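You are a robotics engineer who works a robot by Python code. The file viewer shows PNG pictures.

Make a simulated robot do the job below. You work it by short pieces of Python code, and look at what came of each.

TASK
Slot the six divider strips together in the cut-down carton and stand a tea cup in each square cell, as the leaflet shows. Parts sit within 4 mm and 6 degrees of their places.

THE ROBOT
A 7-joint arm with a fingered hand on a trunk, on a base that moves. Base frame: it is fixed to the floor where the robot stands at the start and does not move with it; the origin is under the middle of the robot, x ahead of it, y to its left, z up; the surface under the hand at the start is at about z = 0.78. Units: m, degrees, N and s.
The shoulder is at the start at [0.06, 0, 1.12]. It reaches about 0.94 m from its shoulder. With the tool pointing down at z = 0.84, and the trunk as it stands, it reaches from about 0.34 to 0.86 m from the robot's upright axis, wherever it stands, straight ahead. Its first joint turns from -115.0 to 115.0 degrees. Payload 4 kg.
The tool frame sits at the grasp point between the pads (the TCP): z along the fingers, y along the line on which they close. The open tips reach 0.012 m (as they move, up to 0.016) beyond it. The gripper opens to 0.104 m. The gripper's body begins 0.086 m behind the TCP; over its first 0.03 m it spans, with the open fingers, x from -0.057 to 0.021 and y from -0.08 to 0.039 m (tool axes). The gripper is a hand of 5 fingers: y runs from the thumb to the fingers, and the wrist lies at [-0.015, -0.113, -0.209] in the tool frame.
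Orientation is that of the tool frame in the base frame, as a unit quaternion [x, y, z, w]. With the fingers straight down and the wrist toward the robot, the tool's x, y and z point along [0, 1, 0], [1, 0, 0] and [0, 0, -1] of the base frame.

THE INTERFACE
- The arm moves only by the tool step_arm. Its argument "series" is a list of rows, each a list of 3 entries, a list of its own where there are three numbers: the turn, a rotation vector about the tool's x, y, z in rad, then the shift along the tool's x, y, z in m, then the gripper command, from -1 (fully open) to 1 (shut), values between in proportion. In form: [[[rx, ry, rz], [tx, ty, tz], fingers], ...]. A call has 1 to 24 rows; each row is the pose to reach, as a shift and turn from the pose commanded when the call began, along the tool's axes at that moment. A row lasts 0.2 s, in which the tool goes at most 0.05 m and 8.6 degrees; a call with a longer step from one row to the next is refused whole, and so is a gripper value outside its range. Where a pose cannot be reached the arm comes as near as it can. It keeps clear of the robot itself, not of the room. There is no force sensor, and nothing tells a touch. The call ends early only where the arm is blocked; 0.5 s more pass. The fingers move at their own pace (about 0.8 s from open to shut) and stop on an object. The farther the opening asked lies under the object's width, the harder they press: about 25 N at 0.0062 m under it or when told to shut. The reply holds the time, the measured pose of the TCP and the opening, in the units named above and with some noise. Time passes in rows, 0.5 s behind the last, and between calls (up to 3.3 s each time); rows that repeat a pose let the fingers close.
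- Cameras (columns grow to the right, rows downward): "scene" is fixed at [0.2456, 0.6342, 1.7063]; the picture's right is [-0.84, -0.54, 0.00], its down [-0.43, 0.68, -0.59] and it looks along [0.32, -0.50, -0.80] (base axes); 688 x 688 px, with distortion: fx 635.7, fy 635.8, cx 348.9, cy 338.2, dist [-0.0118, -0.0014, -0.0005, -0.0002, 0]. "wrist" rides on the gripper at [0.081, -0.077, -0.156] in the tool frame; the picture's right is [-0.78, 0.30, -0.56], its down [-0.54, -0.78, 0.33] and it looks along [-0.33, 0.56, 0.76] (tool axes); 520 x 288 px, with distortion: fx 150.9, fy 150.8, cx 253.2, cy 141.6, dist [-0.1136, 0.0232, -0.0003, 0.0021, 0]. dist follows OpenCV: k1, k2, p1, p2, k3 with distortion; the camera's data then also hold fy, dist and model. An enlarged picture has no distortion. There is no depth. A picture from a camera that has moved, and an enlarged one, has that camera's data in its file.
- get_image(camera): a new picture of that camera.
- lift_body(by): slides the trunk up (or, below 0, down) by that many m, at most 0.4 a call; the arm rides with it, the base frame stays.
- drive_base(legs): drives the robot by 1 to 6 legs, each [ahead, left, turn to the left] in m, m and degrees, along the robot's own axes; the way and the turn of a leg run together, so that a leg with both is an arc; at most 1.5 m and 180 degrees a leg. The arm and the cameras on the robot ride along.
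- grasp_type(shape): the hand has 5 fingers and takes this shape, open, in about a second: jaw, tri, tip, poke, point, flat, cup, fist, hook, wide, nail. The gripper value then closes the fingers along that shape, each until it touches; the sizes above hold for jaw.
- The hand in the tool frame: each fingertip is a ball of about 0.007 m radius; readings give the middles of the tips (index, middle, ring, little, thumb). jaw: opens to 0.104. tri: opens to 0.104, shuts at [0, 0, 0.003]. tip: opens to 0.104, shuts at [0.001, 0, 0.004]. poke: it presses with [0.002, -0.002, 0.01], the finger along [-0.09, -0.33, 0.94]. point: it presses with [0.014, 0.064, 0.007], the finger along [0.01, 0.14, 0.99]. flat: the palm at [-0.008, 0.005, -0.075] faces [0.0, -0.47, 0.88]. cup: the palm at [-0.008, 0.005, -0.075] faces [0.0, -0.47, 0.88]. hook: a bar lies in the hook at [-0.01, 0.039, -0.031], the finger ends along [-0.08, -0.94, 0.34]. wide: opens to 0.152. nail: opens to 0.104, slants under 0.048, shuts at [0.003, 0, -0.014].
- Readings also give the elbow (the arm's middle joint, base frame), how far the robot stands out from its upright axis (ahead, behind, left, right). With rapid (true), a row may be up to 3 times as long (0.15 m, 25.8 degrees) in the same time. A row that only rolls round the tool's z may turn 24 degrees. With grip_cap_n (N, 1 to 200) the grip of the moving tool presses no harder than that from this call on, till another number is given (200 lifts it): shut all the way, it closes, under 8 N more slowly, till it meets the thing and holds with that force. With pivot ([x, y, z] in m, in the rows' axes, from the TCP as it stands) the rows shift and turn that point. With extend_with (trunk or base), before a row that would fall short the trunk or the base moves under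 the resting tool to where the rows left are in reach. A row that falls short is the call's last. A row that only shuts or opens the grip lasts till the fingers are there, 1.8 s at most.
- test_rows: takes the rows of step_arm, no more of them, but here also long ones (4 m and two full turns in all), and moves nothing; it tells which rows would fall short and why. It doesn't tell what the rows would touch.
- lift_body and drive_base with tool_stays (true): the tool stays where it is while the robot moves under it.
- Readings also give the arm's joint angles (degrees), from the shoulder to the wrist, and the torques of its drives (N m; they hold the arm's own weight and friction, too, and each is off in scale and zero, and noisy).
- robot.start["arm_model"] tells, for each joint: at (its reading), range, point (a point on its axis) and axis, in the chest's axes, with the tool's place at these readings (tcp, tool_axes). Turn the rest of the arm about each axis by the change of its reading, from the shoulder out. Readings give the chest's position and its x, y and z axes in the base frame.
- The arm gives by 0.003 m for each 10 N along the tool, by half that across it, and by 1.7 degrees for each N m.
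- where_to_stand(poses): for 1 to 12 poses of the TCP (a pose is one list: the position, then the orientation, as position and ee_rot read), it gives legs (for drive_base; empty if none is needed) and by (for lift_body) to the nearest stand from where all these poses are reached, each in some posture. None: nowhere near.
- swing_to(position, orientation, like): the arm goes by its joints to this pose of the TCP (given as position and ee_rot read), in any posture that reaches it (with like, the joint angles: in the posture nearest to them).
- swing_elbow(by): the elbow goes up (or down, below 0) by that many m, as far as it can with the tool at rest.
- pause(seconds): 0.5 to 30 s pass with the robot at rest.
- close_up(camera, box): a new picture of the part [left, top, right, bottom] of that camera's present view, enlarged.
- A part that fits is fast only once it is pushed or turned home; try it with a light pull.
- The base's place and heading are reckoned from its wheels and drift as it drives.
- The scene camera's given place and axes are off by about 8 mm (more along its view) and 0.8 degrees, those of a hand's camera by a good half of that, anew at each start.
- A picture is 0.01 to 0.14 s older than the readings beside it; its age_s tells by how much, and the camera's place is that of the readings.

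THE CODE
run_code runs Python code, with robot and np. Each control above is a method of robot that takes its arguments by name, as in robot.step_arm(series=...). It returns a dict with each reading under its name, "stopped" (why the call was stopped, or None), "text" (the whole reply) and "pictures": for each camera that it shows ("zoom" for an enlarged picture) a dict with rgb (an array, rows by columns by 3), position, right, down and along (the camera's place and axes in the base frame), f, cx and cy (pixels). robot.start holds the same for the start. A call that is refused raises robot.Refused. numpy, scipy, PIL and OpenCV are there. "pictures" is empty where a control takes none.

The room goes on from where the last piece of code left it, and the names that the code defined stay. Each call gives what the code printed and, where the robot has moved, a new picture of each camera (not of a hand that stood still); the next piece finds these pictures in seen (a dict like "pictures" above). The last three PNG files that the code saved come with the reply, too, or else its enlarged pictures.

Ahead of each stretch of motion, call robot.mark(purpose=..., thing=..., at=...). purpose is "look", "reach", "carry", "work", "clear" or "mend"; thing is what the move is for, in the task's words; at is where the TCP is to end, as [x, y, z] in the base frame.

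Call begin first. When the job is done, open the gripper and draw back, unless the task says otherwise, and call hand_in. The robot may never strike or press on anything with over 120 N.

Request:
begin()

```text
The code runs in /workdir/runs/start0.
clock: 0.0
position: [0.4758, 0.065, 1.0246]
ee_rot: [0.707, 0.707, 0.0, -0.001]
finger_gap: 0.1036
shape: jaw
fingertips: [[0.006, 0.0576, 0.003], [-0.0117, 0.0588, 0.0042], [-0.0288, 0.0587, 0.0003], [-0.0428, 0.0571, -0.0189], [-0.0004, -0.0588, 0.0015]]
joint angles: [-50.7, 10.1, -44.5, 124.5, 8.2, 11.7, 1.5]
joint torques: [0.17, -7.81, -0.92, -6.77, 0.06, -0.86, -0.04]
elbow: [0.0989, 0.0478, 1.4642]
trunk travel left (down, up): [-0.7, 0.29]
robot x, y, heading: [0.0012, 0.0007, -0.3]
stands out: [0.552, 0.276, 0.276, 0.276]
chest position: [0.0007, 0.0013, 1.12]
chest axes: [[1.0, 0.0, -0.0008], [0.0, 1.0, -0.0009], [0.0008, 0.0009, 1.0]]
at 0 s; pictures: scene, wrist
```

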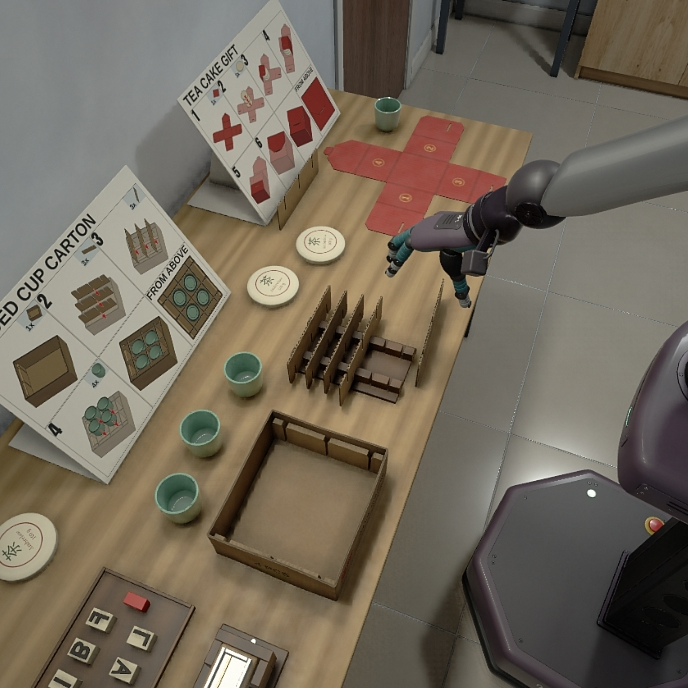

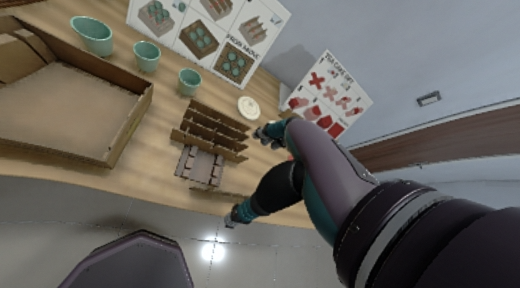

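```python
import numpy as np, cv2
from PIL import Image
print(robot.start.keys())
print(robot.start['arm_model'])
def zoom(cam,box,name):
    r=robot.close_up(camera=cam,box=box)
    p=r['pictures']['zoom']
    Image.fromarray(p['rgb']).save(name)
    return p
z1=zoom('scene',[0,160,240,490],'z1.png')
z2=zoom('scene',[270,260,460,420],'z2.png')
z3=zoom('scene',[195,400,405,610],'z3.png')
print({k:(v if k!='rgb' else v.shape) for k,v in z1.items()})
print({k:(v if k!='rgb' else v.shape) for k,v in robot.start['pictures']['scene'].items()})
```

```text
dict_keys(['stopped', 'text', 'clock', 'position', 'ee_rot', 'finger_gap', 'shape', 'fingertips', 'joint angles', 'joint torques', 'elbow', 'trunk travel left (down, up)', 'robot x, y, heading', 'stands out', 'chest position', 'chest axes', 'pictures', 'arm_model'])
{'at': [-50.72, 10.09, -44.51, 124.5, 8.23, 11.65, 1.49], 'range': [[-112.0, 112.0], [-18.0, 155.0], [-147.0, 147.0], [2.0, 152.0], [-164.0, 164.0], [-115.0, 115.0], [-172.0, 172.0]], 'point': [[0.0591, -0.0009, -0.0998], [0.059, -0.001, 0.0002], [0.0706, 0.0132, 0.1036], [0.0976, 0.0462, 0.3448], [0.1817, 0.0468, 0.2709], [0.3605, 0.0482, 0.1139], [0.4027, 0.0483, 0.058]], 'axis': [[0.0008, 0.0009, -1.0], [-0.7741, 0.6331, -0.0001], [0.11, 0.1347, 0.9848], [-0.1149, 0.9859, -0.122], [0.7513, 0.0059, -0.6599], [-0.0207, 0.9997, -0.0147], [0.6026, 0.0008, -0.7981]], 'slides': [False, False, False, False, False, False, False], 'tcp': [0.4742, 0.0634, -0.0952], 'tool_axes': [[0.0001, 1.0, 0.001], [1.0, -0.0001, 0.0009], [0.0009, 0.001, -1.0]]}
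{'position': array([0.2456, 0.6342, 1.7063]), 'right': array([-0.844 , -0.5363,  0.    ]), 'down': array([-0.4316,  0.6793, -0.5935]), 'along': array([ 0.3183, -0.5009, -0.8049]), 'f': 1319.9, 'cx': 736.9, 'cy': 371.1, 'age_s': 0.039, 'rgb': (688, 688, 3)}
{'position': array([0.2456, 0.6342, 1.7063]), 'right': array([-0.844 , -0.5363,  0.    ]), 'down': array([-0.4316,  0.6793, -0.5935]), 'along': array([ 0.3183, -0.5009, -0.8049]), 'f': 635.7, 'cx': 348.9, 'cy': 338.2, 'fy': 635.8, 'dist': array([-0.0118, -0.0014, -0.0005, -0.0002,  0.    ]), 'model': 'radial', 'age_s': 0.039, 'rgb': (688, 688, 3)}
at 0 s; pictures: z1.png, z2.png, z3.png
```

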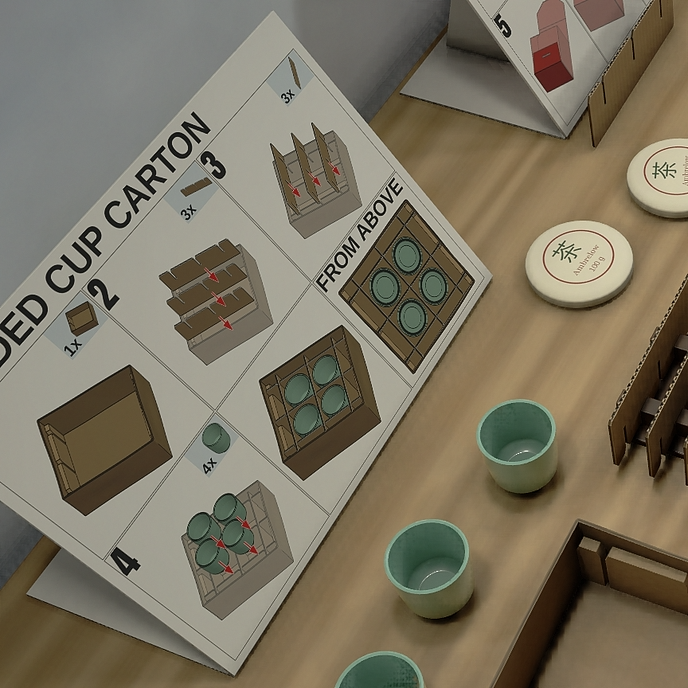

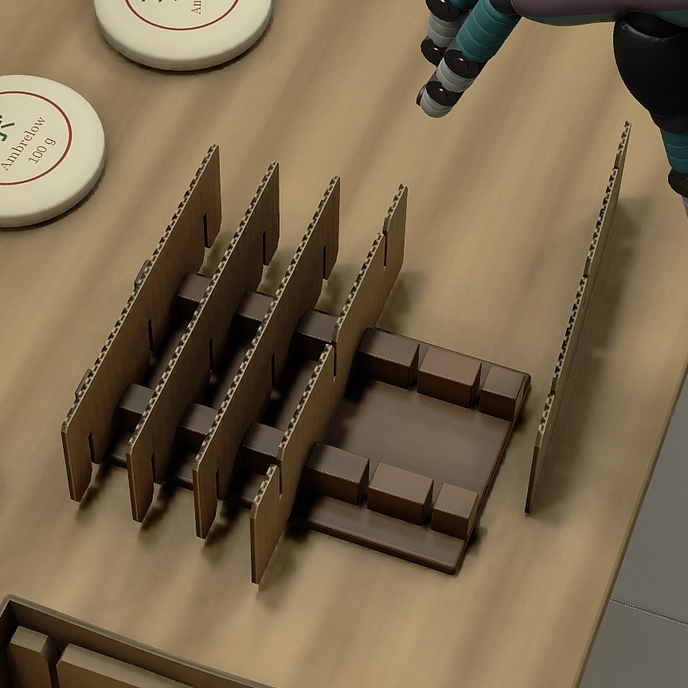

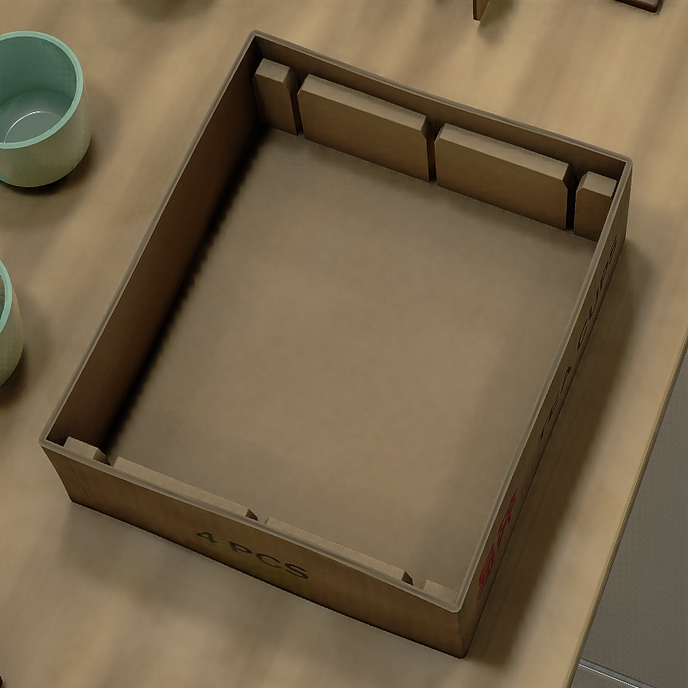

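```python
z1=zoom('scene',[50,225,170,345],'z1.png')
z2=zoom('scene',[110,255,235,400],'z2.png')
z3=zoom('scene',[250,125,365,240],'z3.png')
```

```text
at 0 s; pictures: z1.png, z2.png, z3.png
```

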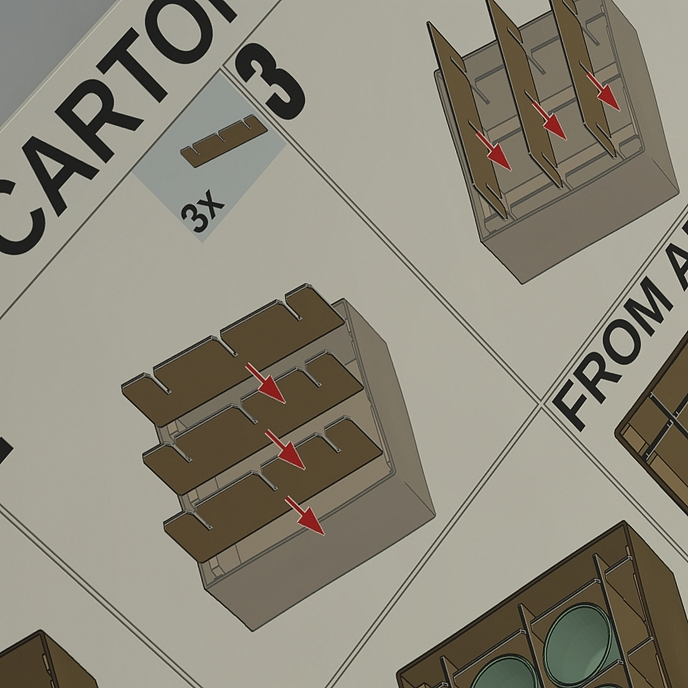

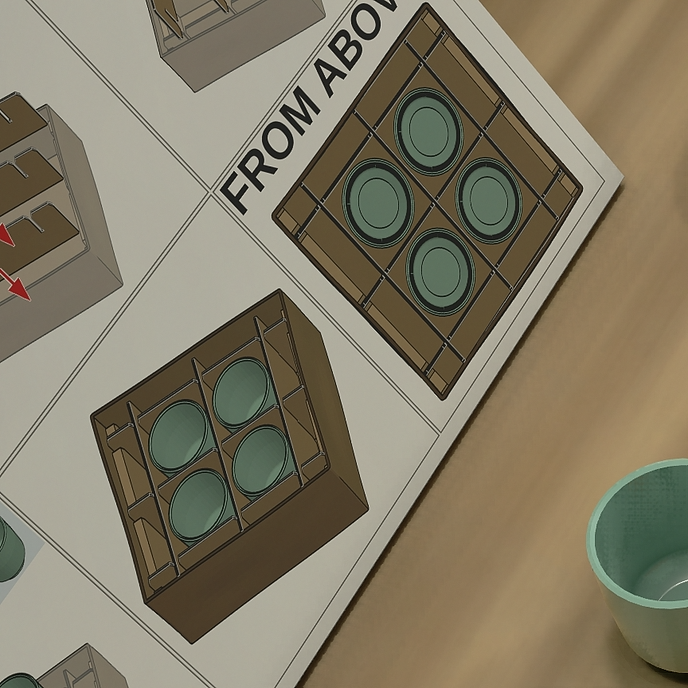

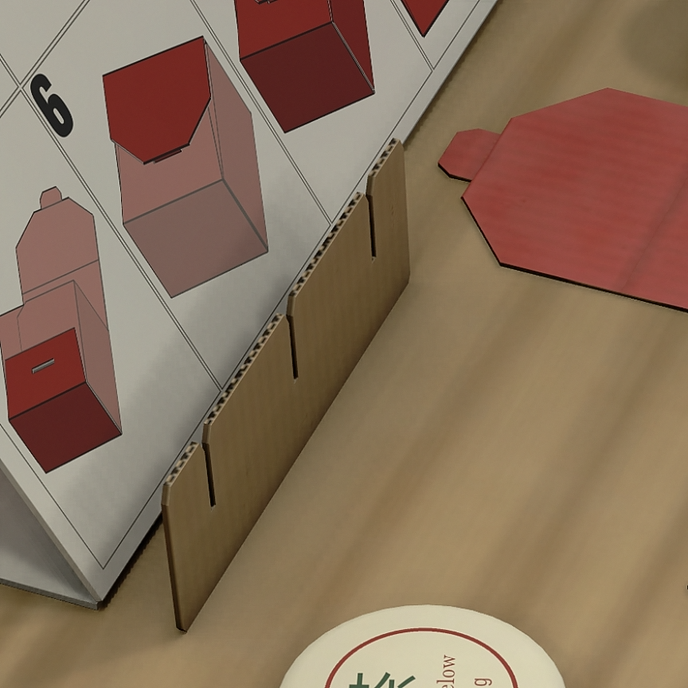

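```python
z1=zoom('scene',[0,310,150,480],'z1.png')
z2=zoom('scene',[330,70,450,190],'z2.png')
z3=zoom('scene',[140,340,290,530],'z3.png')
```

```text
at 0 s; pictures: z1.png, z2.png, z3.png
```

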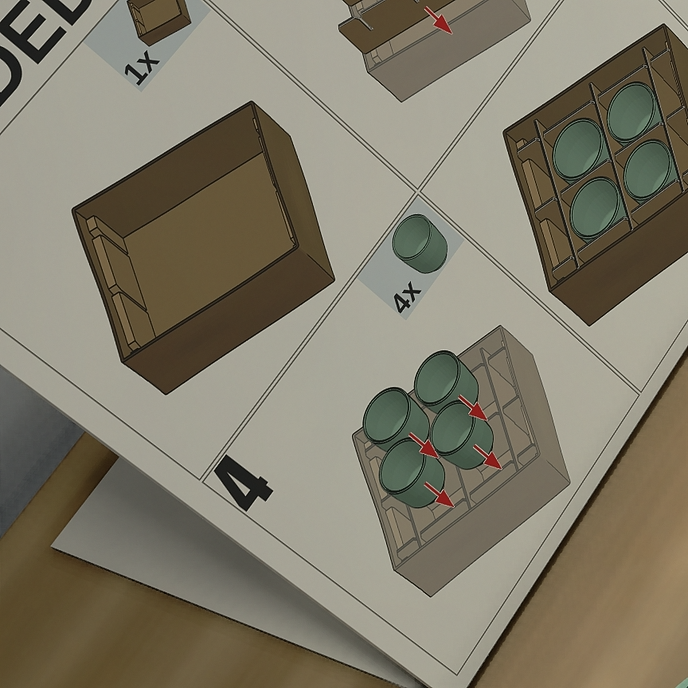

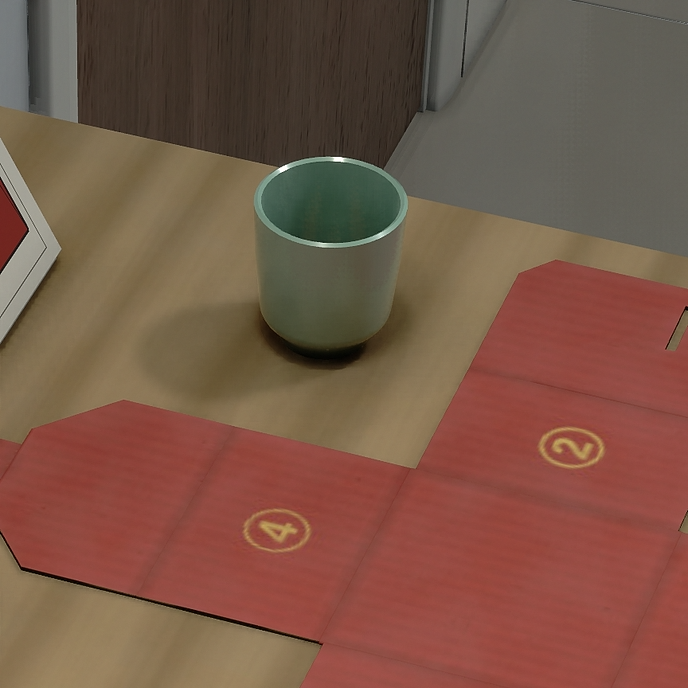

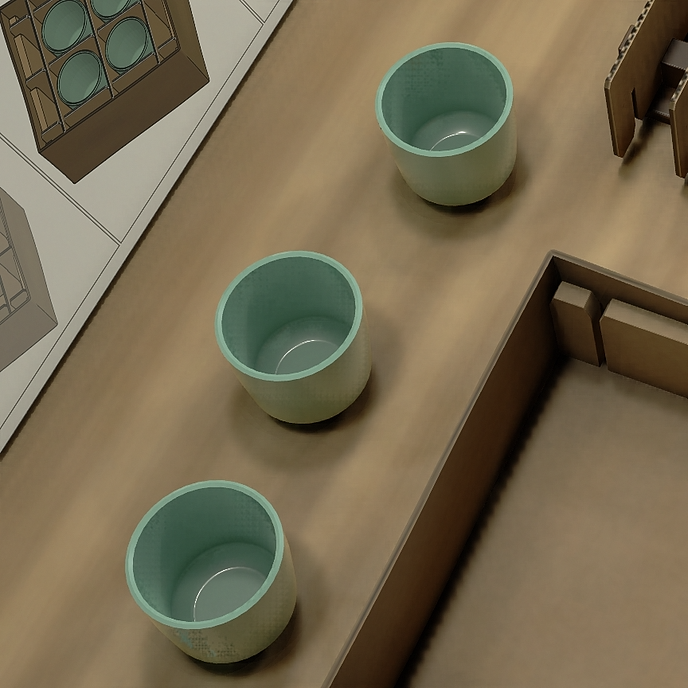

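```python
Z={}
def zm(key,cam,box,save=None):
    r=robot.close_up(camera=cam,box=box)
    p=r['pictures']['zoom']; Z[key]=p
    if save: Image.fromarray(p['rgb']).save(save)
    return p
def ray(p,u,v):
    if 'dist' in p and p.get('dist') is not None:
        K=np.array([[p['f'],0,p['cx']],[0,p.get('fy',p['f']),p['cy']],[0,0,1]])
        xy=cv2.undistortPointsIter(np.array([[[u,v]]],float),K,np.array(p['dist'],float),None,None,(3,100,1e-9))[0,0]
    else:
        xy=[(u-p['cx'])/p['f'],(v-p['cy'])/p['f']]
    d=xy[0]*np.array(p['right'])+xy[1]*np.array(p['down'])+np.array(p['along'])
    return np.array(p['position'],float),d/np.linalg.norm(d)
def atz(p,u,v,z):
    o,d=ray(p,u,v); return o+d*(z-o[2])/d[2]
def proj(p,X):
    X=np.atleast_2d(X)-np.array(p['position'])
    c=np.stack([X@np.array(p['right']),X@np.array(p['down']),X@np.array(p['along'])],1)
    if 'dist' in p and p.get('dist') is not None:
        K=np.array([[p['f'],0,p['cx']],[0,p.get('fy',p['f']),p['cy']],[0,0,1]])
        return cv2.projectPoints(c,np.zeros(3),np.zeros(3),K,np.array(p['dist'],float))[0][:,0]
    return np.stack([c[:,0]/c[:,2]*p['f']+p['cx'],c[:,1]/c[:,2]*p['f']+p['cy']],1)
zm('cA','scene',[255,400,345,490],'z1.png')
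zm('cB','scene',[315,420,405,510],'z2.png')
zm('cC','scene',[200,505,290,595],'z3.png')
print({k:(v if k!='rgb' else v.shape) for k,v in Z['cA'].items()})
```

```text
{'position': array([0.2456, 0.6342, 1.7063]), 'right': array([-0.844 , -0.5363,  0.    ]), 'down': array([-0.4316,  0.6793, -0.5935]), 'along': array([ 0.3183, -0.5009, -0.8049]), 'f': 4848.2, 'cx': 717.0, 'cy': -471.3, 'age_s': 0.039, 'rgb': (688, 688, 3)}
at 0 s; pictures: z1.png, z2.png, z3.png
```

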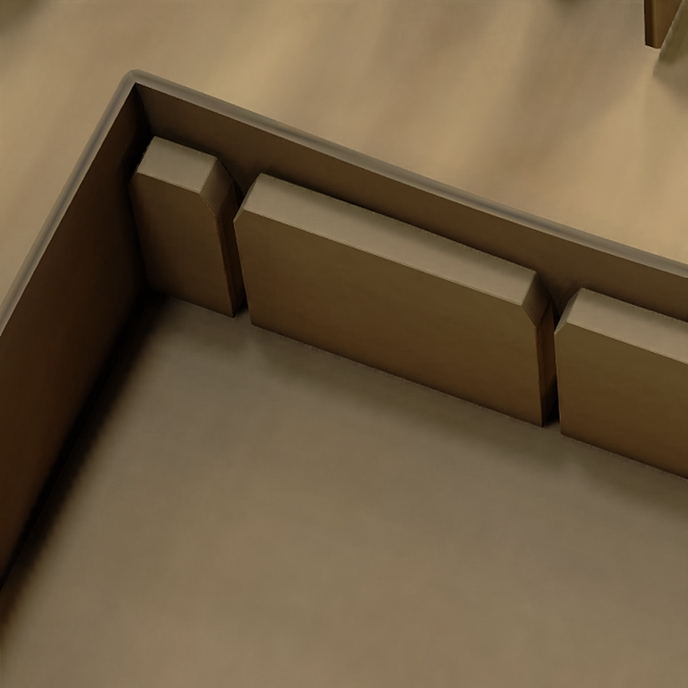

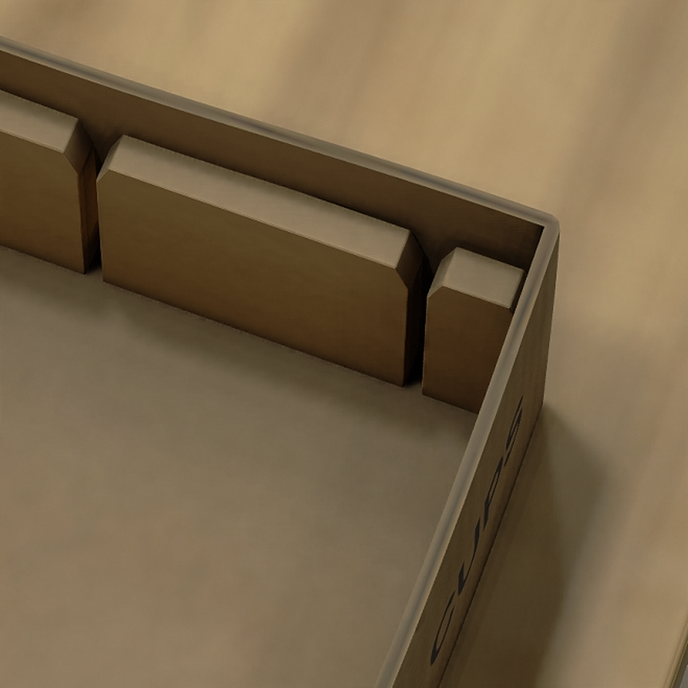

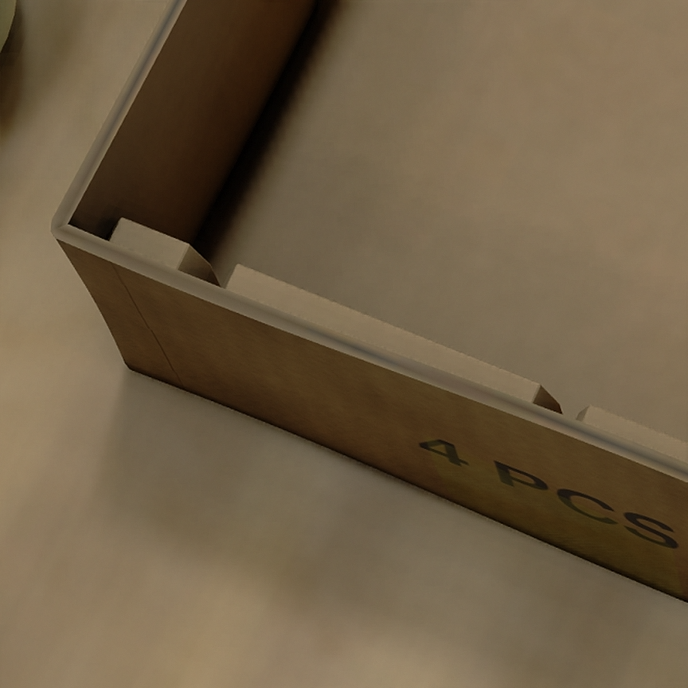

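```python
zm('cD','scene',[285,520,375,610],'z1.png')
zm('rA','scene',[280,330,370,420],'z2.png')
zm('rB','scene',[305,275,395,365],'z3.png')
```

```text
at 0 s; pictures: z1.png, z2.png, z3.png
```

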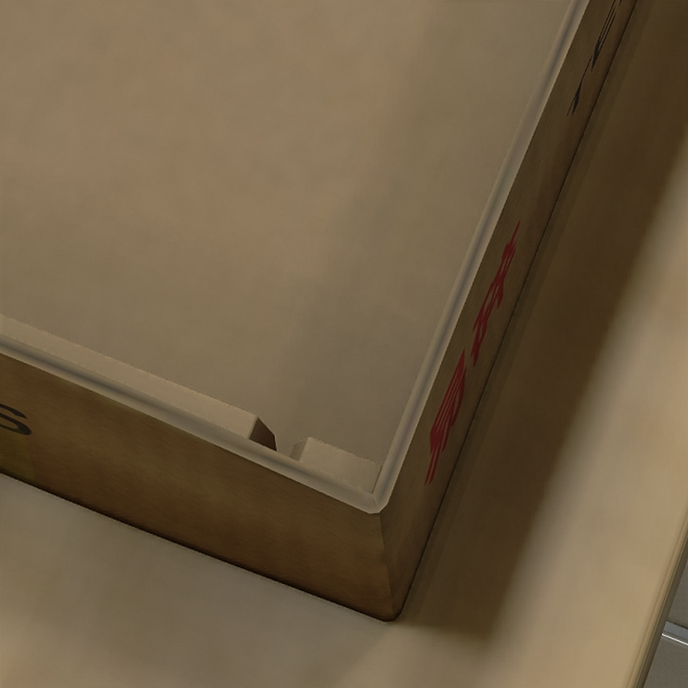

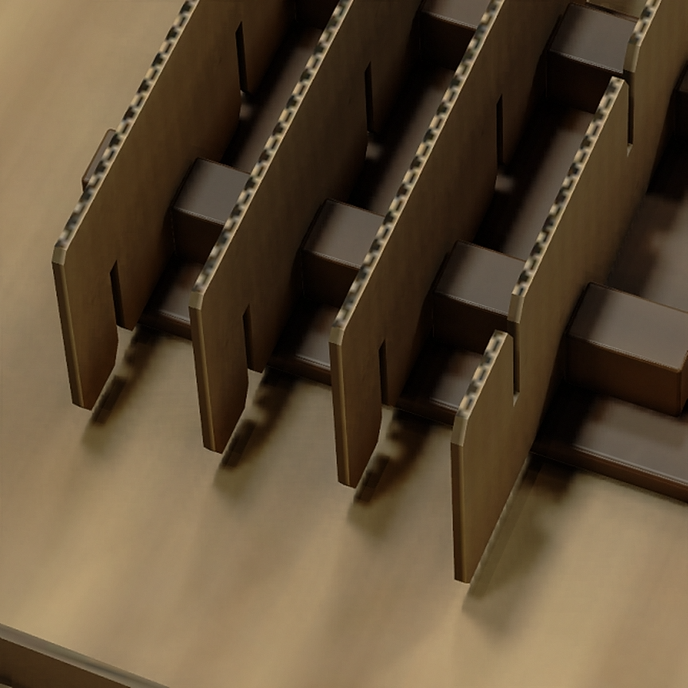

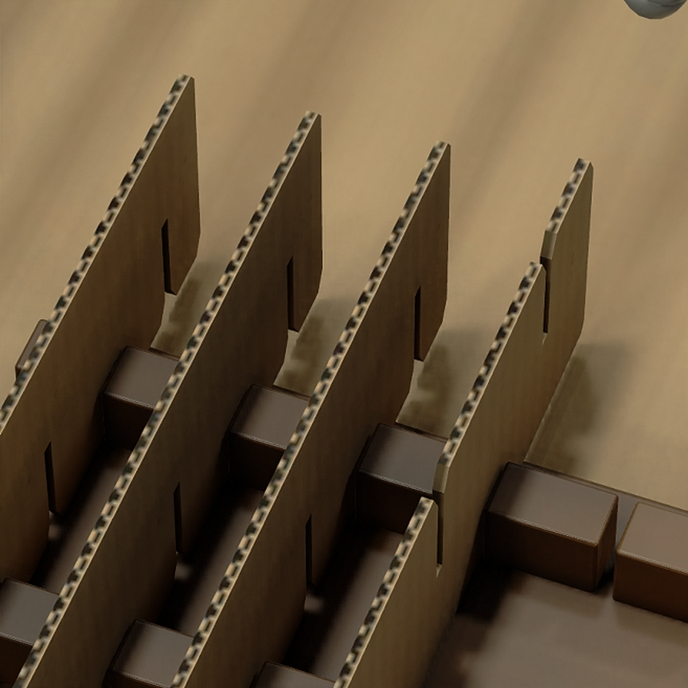

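```python
zm('sA','scene',[365,272,485,392],'z1.png')
zm('hA','scene',[375,205,485,315],'z2.png')
zm('w0','wrist',[140,70,300,230],'z3.png')
```

```text
at 0 s; pictures: z1.png, z2.png, z3.png
```

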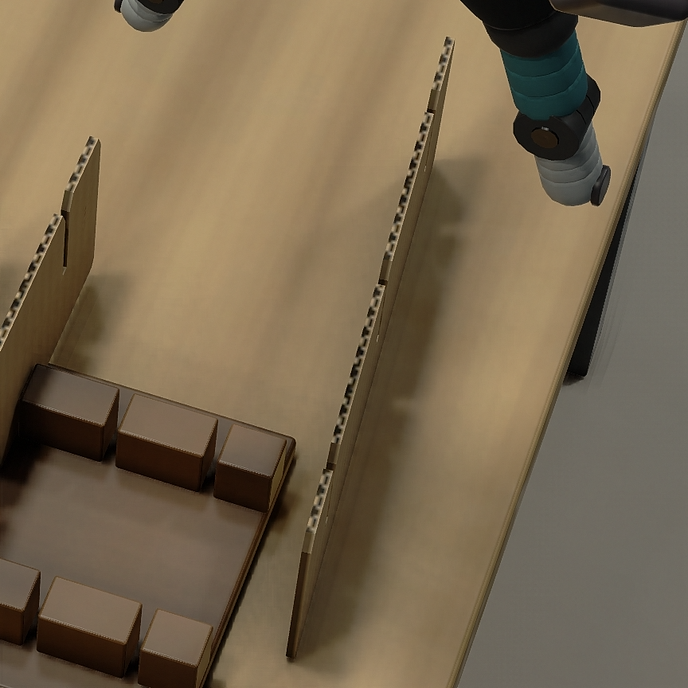

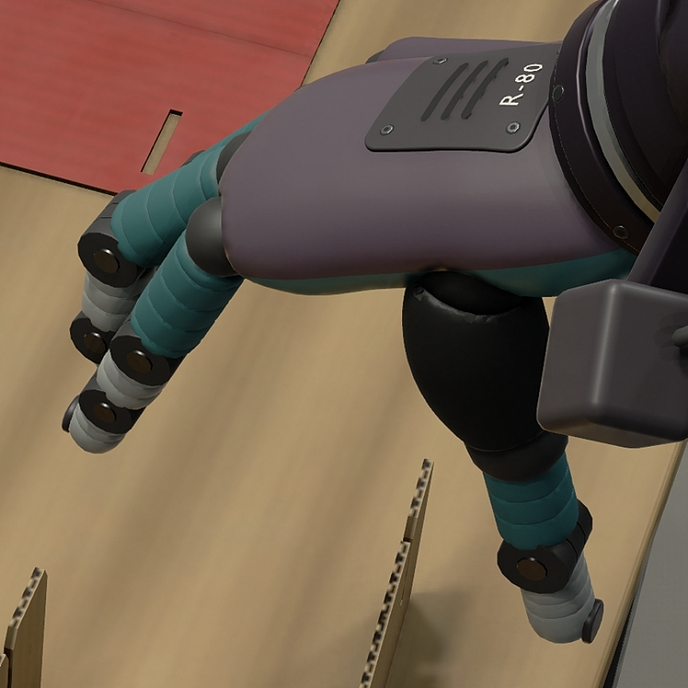

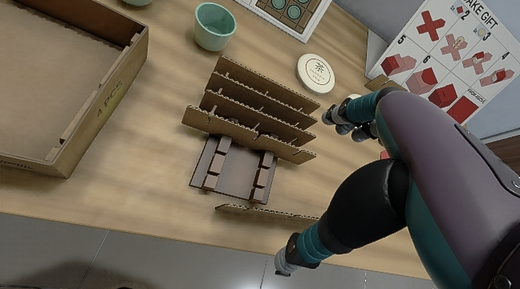

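```python
np.set_printoptions(precision=4,suppress=True,linewidth=160)
from scipy.spatial.transform import Rotation as Rot
from scipy.optimize import least_squares
T=0.78
def vert(p,top,bot,zb=T):
    b=atz(p,*bot,zb); o,d=ray(p,*top)
    t=((b-o)[:2]@d[:2])/(d[:2]@d[:2]); X=o+t*d
    return b,X
print('carton C',vert(Z['cC'],(53,232),(128,368)))
print('carton D',vert(Z['cD'],(382,512),(398,620)))
print('carton B',vert(Z['cB'],(559,222),(544,402)))
H=0.845
for k,uv in [('cA',(135,82)),('cB',(545,226)),('cC',(68,224)),('cD',(373,495))]:
    print(k,atz(Z[k],*uv,H))
for k,uv in [('cA',(233,316)),('cA',(252,324)),('cA',(542,427)),('cA',(561,434)),('cB',(85,273)),('cB',(103,281)),('cB',(403,387)),('cB',(423,394))]:
    print('groove',k,atz(Z[k],*uv,T+0.003))
print('free strip',vert(Z['sA'],(307,553),(291,658)))
for uv in [(450,38),(429,113),(381,285),(329,469),(309,540)]: print(atz(Z['sA'],*uv,0.84))
print('rack')
print(vert(Z['rA'],(457,445),(462,582),T+0.005))
for uv in [(61,245),(198,290),(338,326),(461,425)]: print(atz(Z['rA'],*uv,0.845))
for uv in [(185,76),(311,113),(441,143),(583,160)]: print(atz(Z['rB'],*uv,0.845))
s=robot.start
R0=Rot.from_quat(s['ee_rot']).as_matrix(); 
tips=np.array(s['position'])+np.array(s['fingertips'])@R0.T
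print(proj(Z['hA'],tips))
print(proj(Z['w0'],tips))
print({k:(v if k!='rgb' else v.shape) for k,v in Z['w0'].items()})
```

```text
carton C (array([0.5661, 0.4879, 0.78  ]), array([0.5663, 0.4885, 0.8565]))
carton D (array([0.3822, 0.4497, 0.78  ]), array([0.3836, 0.4507, 0.8514]))
carton B (array([0.4221, 0.2473, 0.78  ]), array([0.423 , 0.2477, 0.8613]))
cA [0.6112 0.2799 0.845 ]
cB [0.4283 0.2425 0.845 ]
cC [0.5693 0.4839 0.845 ]
cD [0.3875 0.4478 0.845 ]
groove cA [0.5862 0.2889 0.783 ]
groove cA [0.5817 0.2883 0.783 ]
groove cA [0.5169 0.2752 0.783 ]
groove cA [0.5127 0.2744 0.783 ]
groove cB [0.5168 0.2749 0.783 ]
groove cB [0.5127 0.2744 0.783 ]
groove cB [0.4476 0.2612 0.783 ]
groove cB [0.4434 0.2604 0.783 ]
free strip (array([0.4596, 0.0837, 0.78  ]), array([0.4598, 0.0837, 0.8365]))
[ 0.5151 -0.1109  0.84  ]
[ 0.5062 -0.0795  0.84  ]
[ 0.4868 -0.0112  0.84  ]
[0.4676 0.0568 0.84  ]
[0.4606 0.0817 0.84  ]
rack
(array([0.5462, 0.1874, 0.785 ]), array([0.5466, 0.1876, 0.8415]))
[0.6444 0.1927 0.845 ]
[0.613  0.1865 0.845 ]
[0.5827 0.1781 0.845 ]
[0.5473 0.1849 0.845 ]
[0.6796 0.017  0.845 ]
[0.6485 0.0107 0.845 ]
[0.6181 0.0023 0.845 ]
[ 0.5877 -0.011   0.845 ]
[[ 90.7304 401.5492]
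 [123.9764 356.0894]
 [161.4057 300.212 ]
 [202.2517 208.833 ]
 [554.7504 585.0097]]
[[334.3334 114.5295]
 [348.3913 124.6059]
 [364.4808 133.0969]
 [390.0659 135.9922]
 [294.112  255.1302]]
{'position': array([0.3984, 0.1463, 1.18  ]), 'right': array([ 0.2966, -0.7757,  0.557 ]), 'down': array([-0.7773, -0.5349, -0.3311]), 'along': array([ 0.5548, -0.3348, -0.7617]), 'f': 245.9, 'cx': 323.0, 'cy': 128.1, 'age_s': 0.018, 'rgb': (289, 520, 3)}
at 0 s; pictures: none, as the robot has not moved
```

```python
def up(p,name,k=2):
    im=Image.fromarray(p['rgb']); im=im.resize((im.width*k,im.height*k),Image.BICUBIC); im.save(name)
zm('w1','wrist',[160,92,265,167]); up(Z['w1'],'z1.png')
zm('w2','wrist',[165,150,265,206]); up(Z['w2'],'z2.png')
zm('w3','wrist',[50,70,170,175]); up(Z['w3'],'z3.png')
for k in ['w1','w2','w3']: print({a:(v if a!='rgb' else v.shape) for a,v in Z[k].items()})
sc=robot.start['pictures']['scene']
print('far strip', atz(sc,280,230,T), atz(sc,318,171,T))
print('cups',[atz(sc,*uv,0.835) for uv in [(387,105),(243,367),(200,427),(177,491)]])
print('table edge',[atz(sc,*uv,T) for uv in [(531,133),(468,322),(345,675),(340,91)]])
```

```text
{'position': array([0.3984, 0.1463, 1.18  ]), 'right': array([ 0.2966, -0.7757,  0.557 ]), 'down': array([-0.7773, -0.5349, -0.3311]), 'along': array([ 0.5548, -0.3348, -0.7617]), 'f': 549.0, 'cx': 418.5, 'cy': 191.4, 'age_s': 0.018, 'rgb': (289, 520, 3)}
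{'position': array([0.3984, 0.1463, 1.18  ]), 'right': array([ 0.2966, -0.7757,  0.557 ]), 'down': array([-0.7773, -0.5349, -0.3311]), 'along': array([ 0.5548, -0.3348, -0.7617]), 'f': 722.8, 'cx': 456.9, 'cy': -40.5, 'age_s': 0.018, 'rgb': (289, 520, 3)}
{'position': array([0.3984, 0.1463, 1.18  ]), 'right': array([ 0.2966, -0.7757,  0.557 ]), 'down': array([-0.7773, -0.5349, -0.3311]), 'along': array([ 0.5548, -0.3348, -0.7617]), 'f': 355.7, 'cx': 643.2, 'cy': 196.3, 'age_s': 0.018, 'rgb': (289, 520, 3)}
far strip [ 0.8816 -0.1006  0.78  ] [ 0.9208 -0.2989  0.78  ]
cups [array([ 0.8781, -0.5274,  0.835 ]), array([0.7058, 0.2354, 0.835 ]), array([0.6929, 0.3593, 0.835 ]), array([0.6528, 0.4576, 0.835 ])]
table edge [array([ 0.5713, -0.6872,  0.78  ]), array([ 0.4463, -0.0915,  0.78  ]), array([0.3232, 0.5216, 0.78  ]), array([ 1.0496, -0.5891,  0.78  ])]
at 0 s; pictures: z1.png, z2.png, z3.png
```

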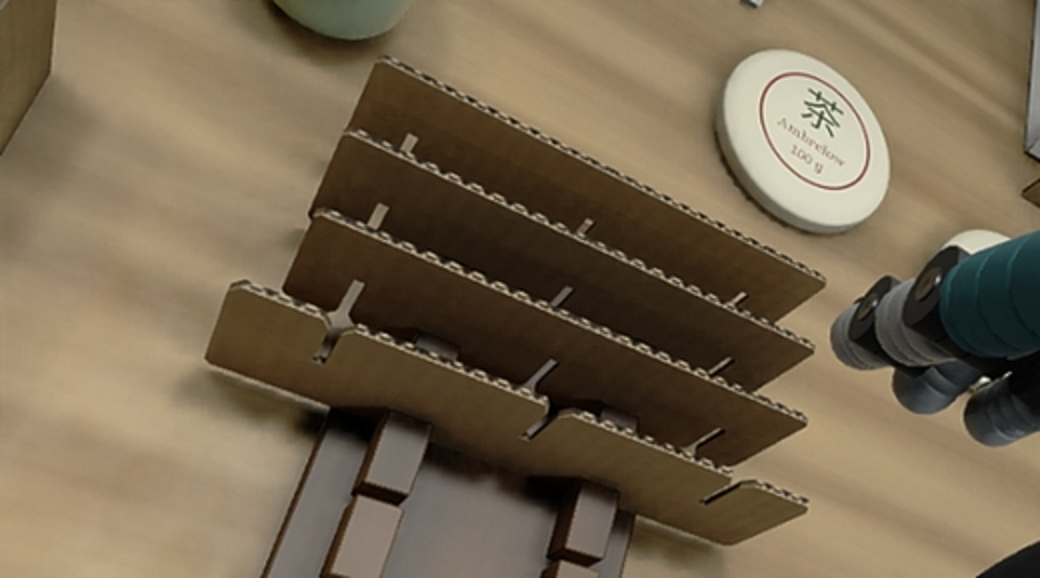

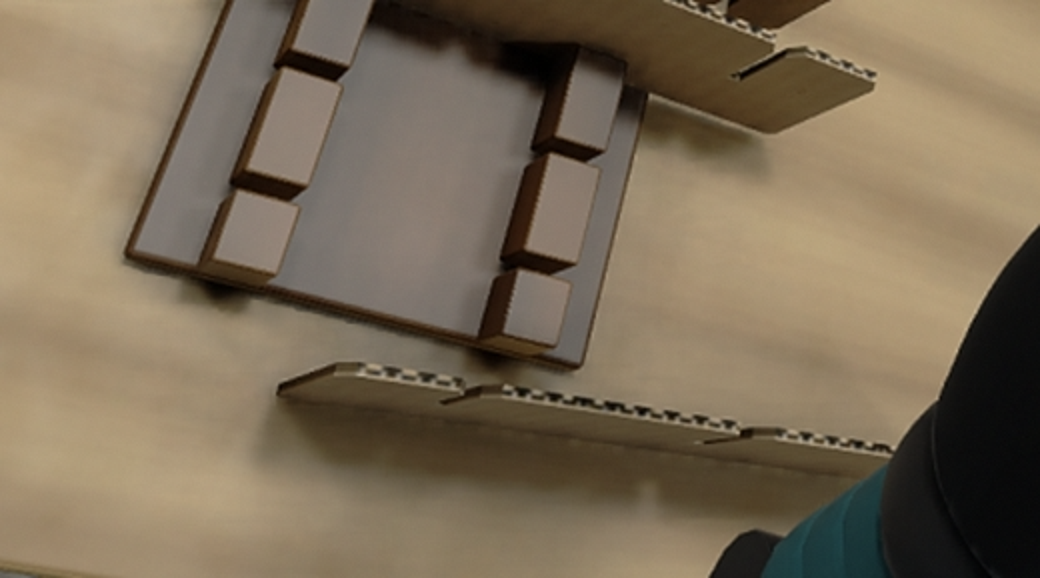

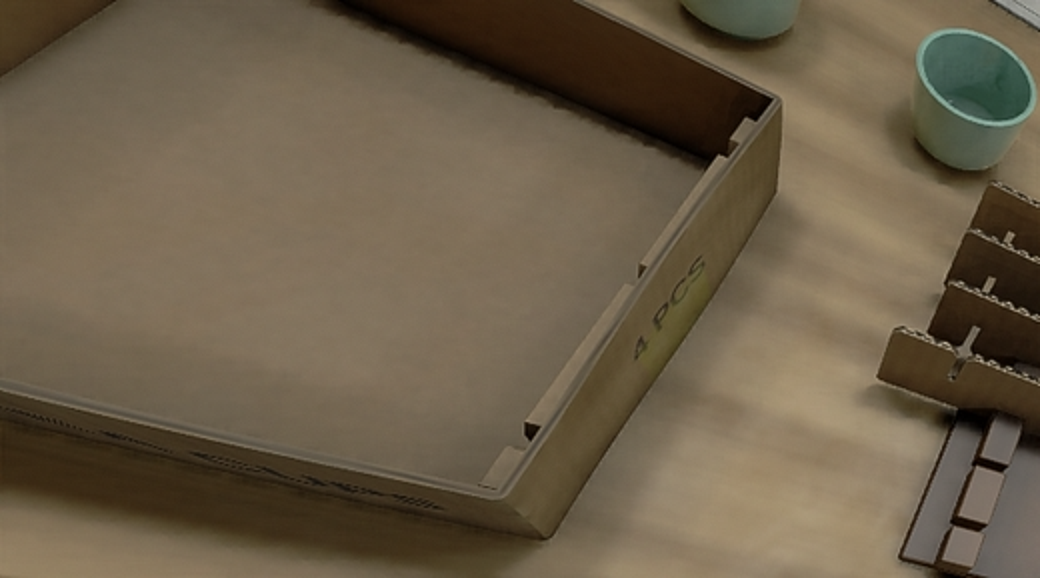

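```python
def draw(p,pts=None,segs=None,name='z1.png',k=1,circ=None):
    im=cv2.resize(p['rgb'],None,fx=k,fy=k,interpolation=cv2.INTER_CUBIC).copy()
    f=lambda uv:tuple(int(round(((c+0.5)*k-0.5)*16)) for c in uv)
    if segs is not None:
        for a,b in segs:
            uv=proj(p,np.linspace(a,b,8))
            if np.abs(uv).max()>2e4: continue
            for i in range(7): cv2.line(im,f(uv[i]),f(uv[i+1]),(255,0,255),1,cv2.LINE_AA,4)
    if pts is not None:
        for uv in proj(p,pts):
            if np.abs(uv).max()<2e4: cv2.circle(im,f(uv),2*16,(255,0,0),-1,cv2.LINE_AA,4)
    if circ is not None:
        for X,r in circ:
            d=X-np.array(p['position']); d/=np.linalg.norm(d); e1=np.cross(d,[0.3,0.2,1]); e1/=np.linalg.norm(e1); e2=np.cross(d,e1)
            th=np.linspace(0,2*np.pi,33); uv=proj(p,X+r*(np.outer(np.cos(th),e1)+np.outer(np.sin(th),e2)))
            if np.abs(uv).max()>2e4: continue
            for i in range(32): cv2.line(im,f(uv[i]),f(uv[i+1]),(255,255,0),1,cv2.LINE_AA,4)
    Image.fromarray(im).save(name)
zm('wt','wrist',[205,195,275,235]); draw(Z['wt'],circ=[(t,0.007) for t in tips],name='z1.png',k=2)
zm('wi','wrist',[240,115,310,155]); draw(Z['wi'],circ=[(t,0.007) for t in tips],name='z2.png',k=2)
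zm('hB','scene',[380,230,480,330]); draw(Z['hB'],circ=[(t,0.007) for t in tips],name='z3.png',k=1)
```

```text
at 0 s; pictures: z1.png, z2.png, z3.png
```

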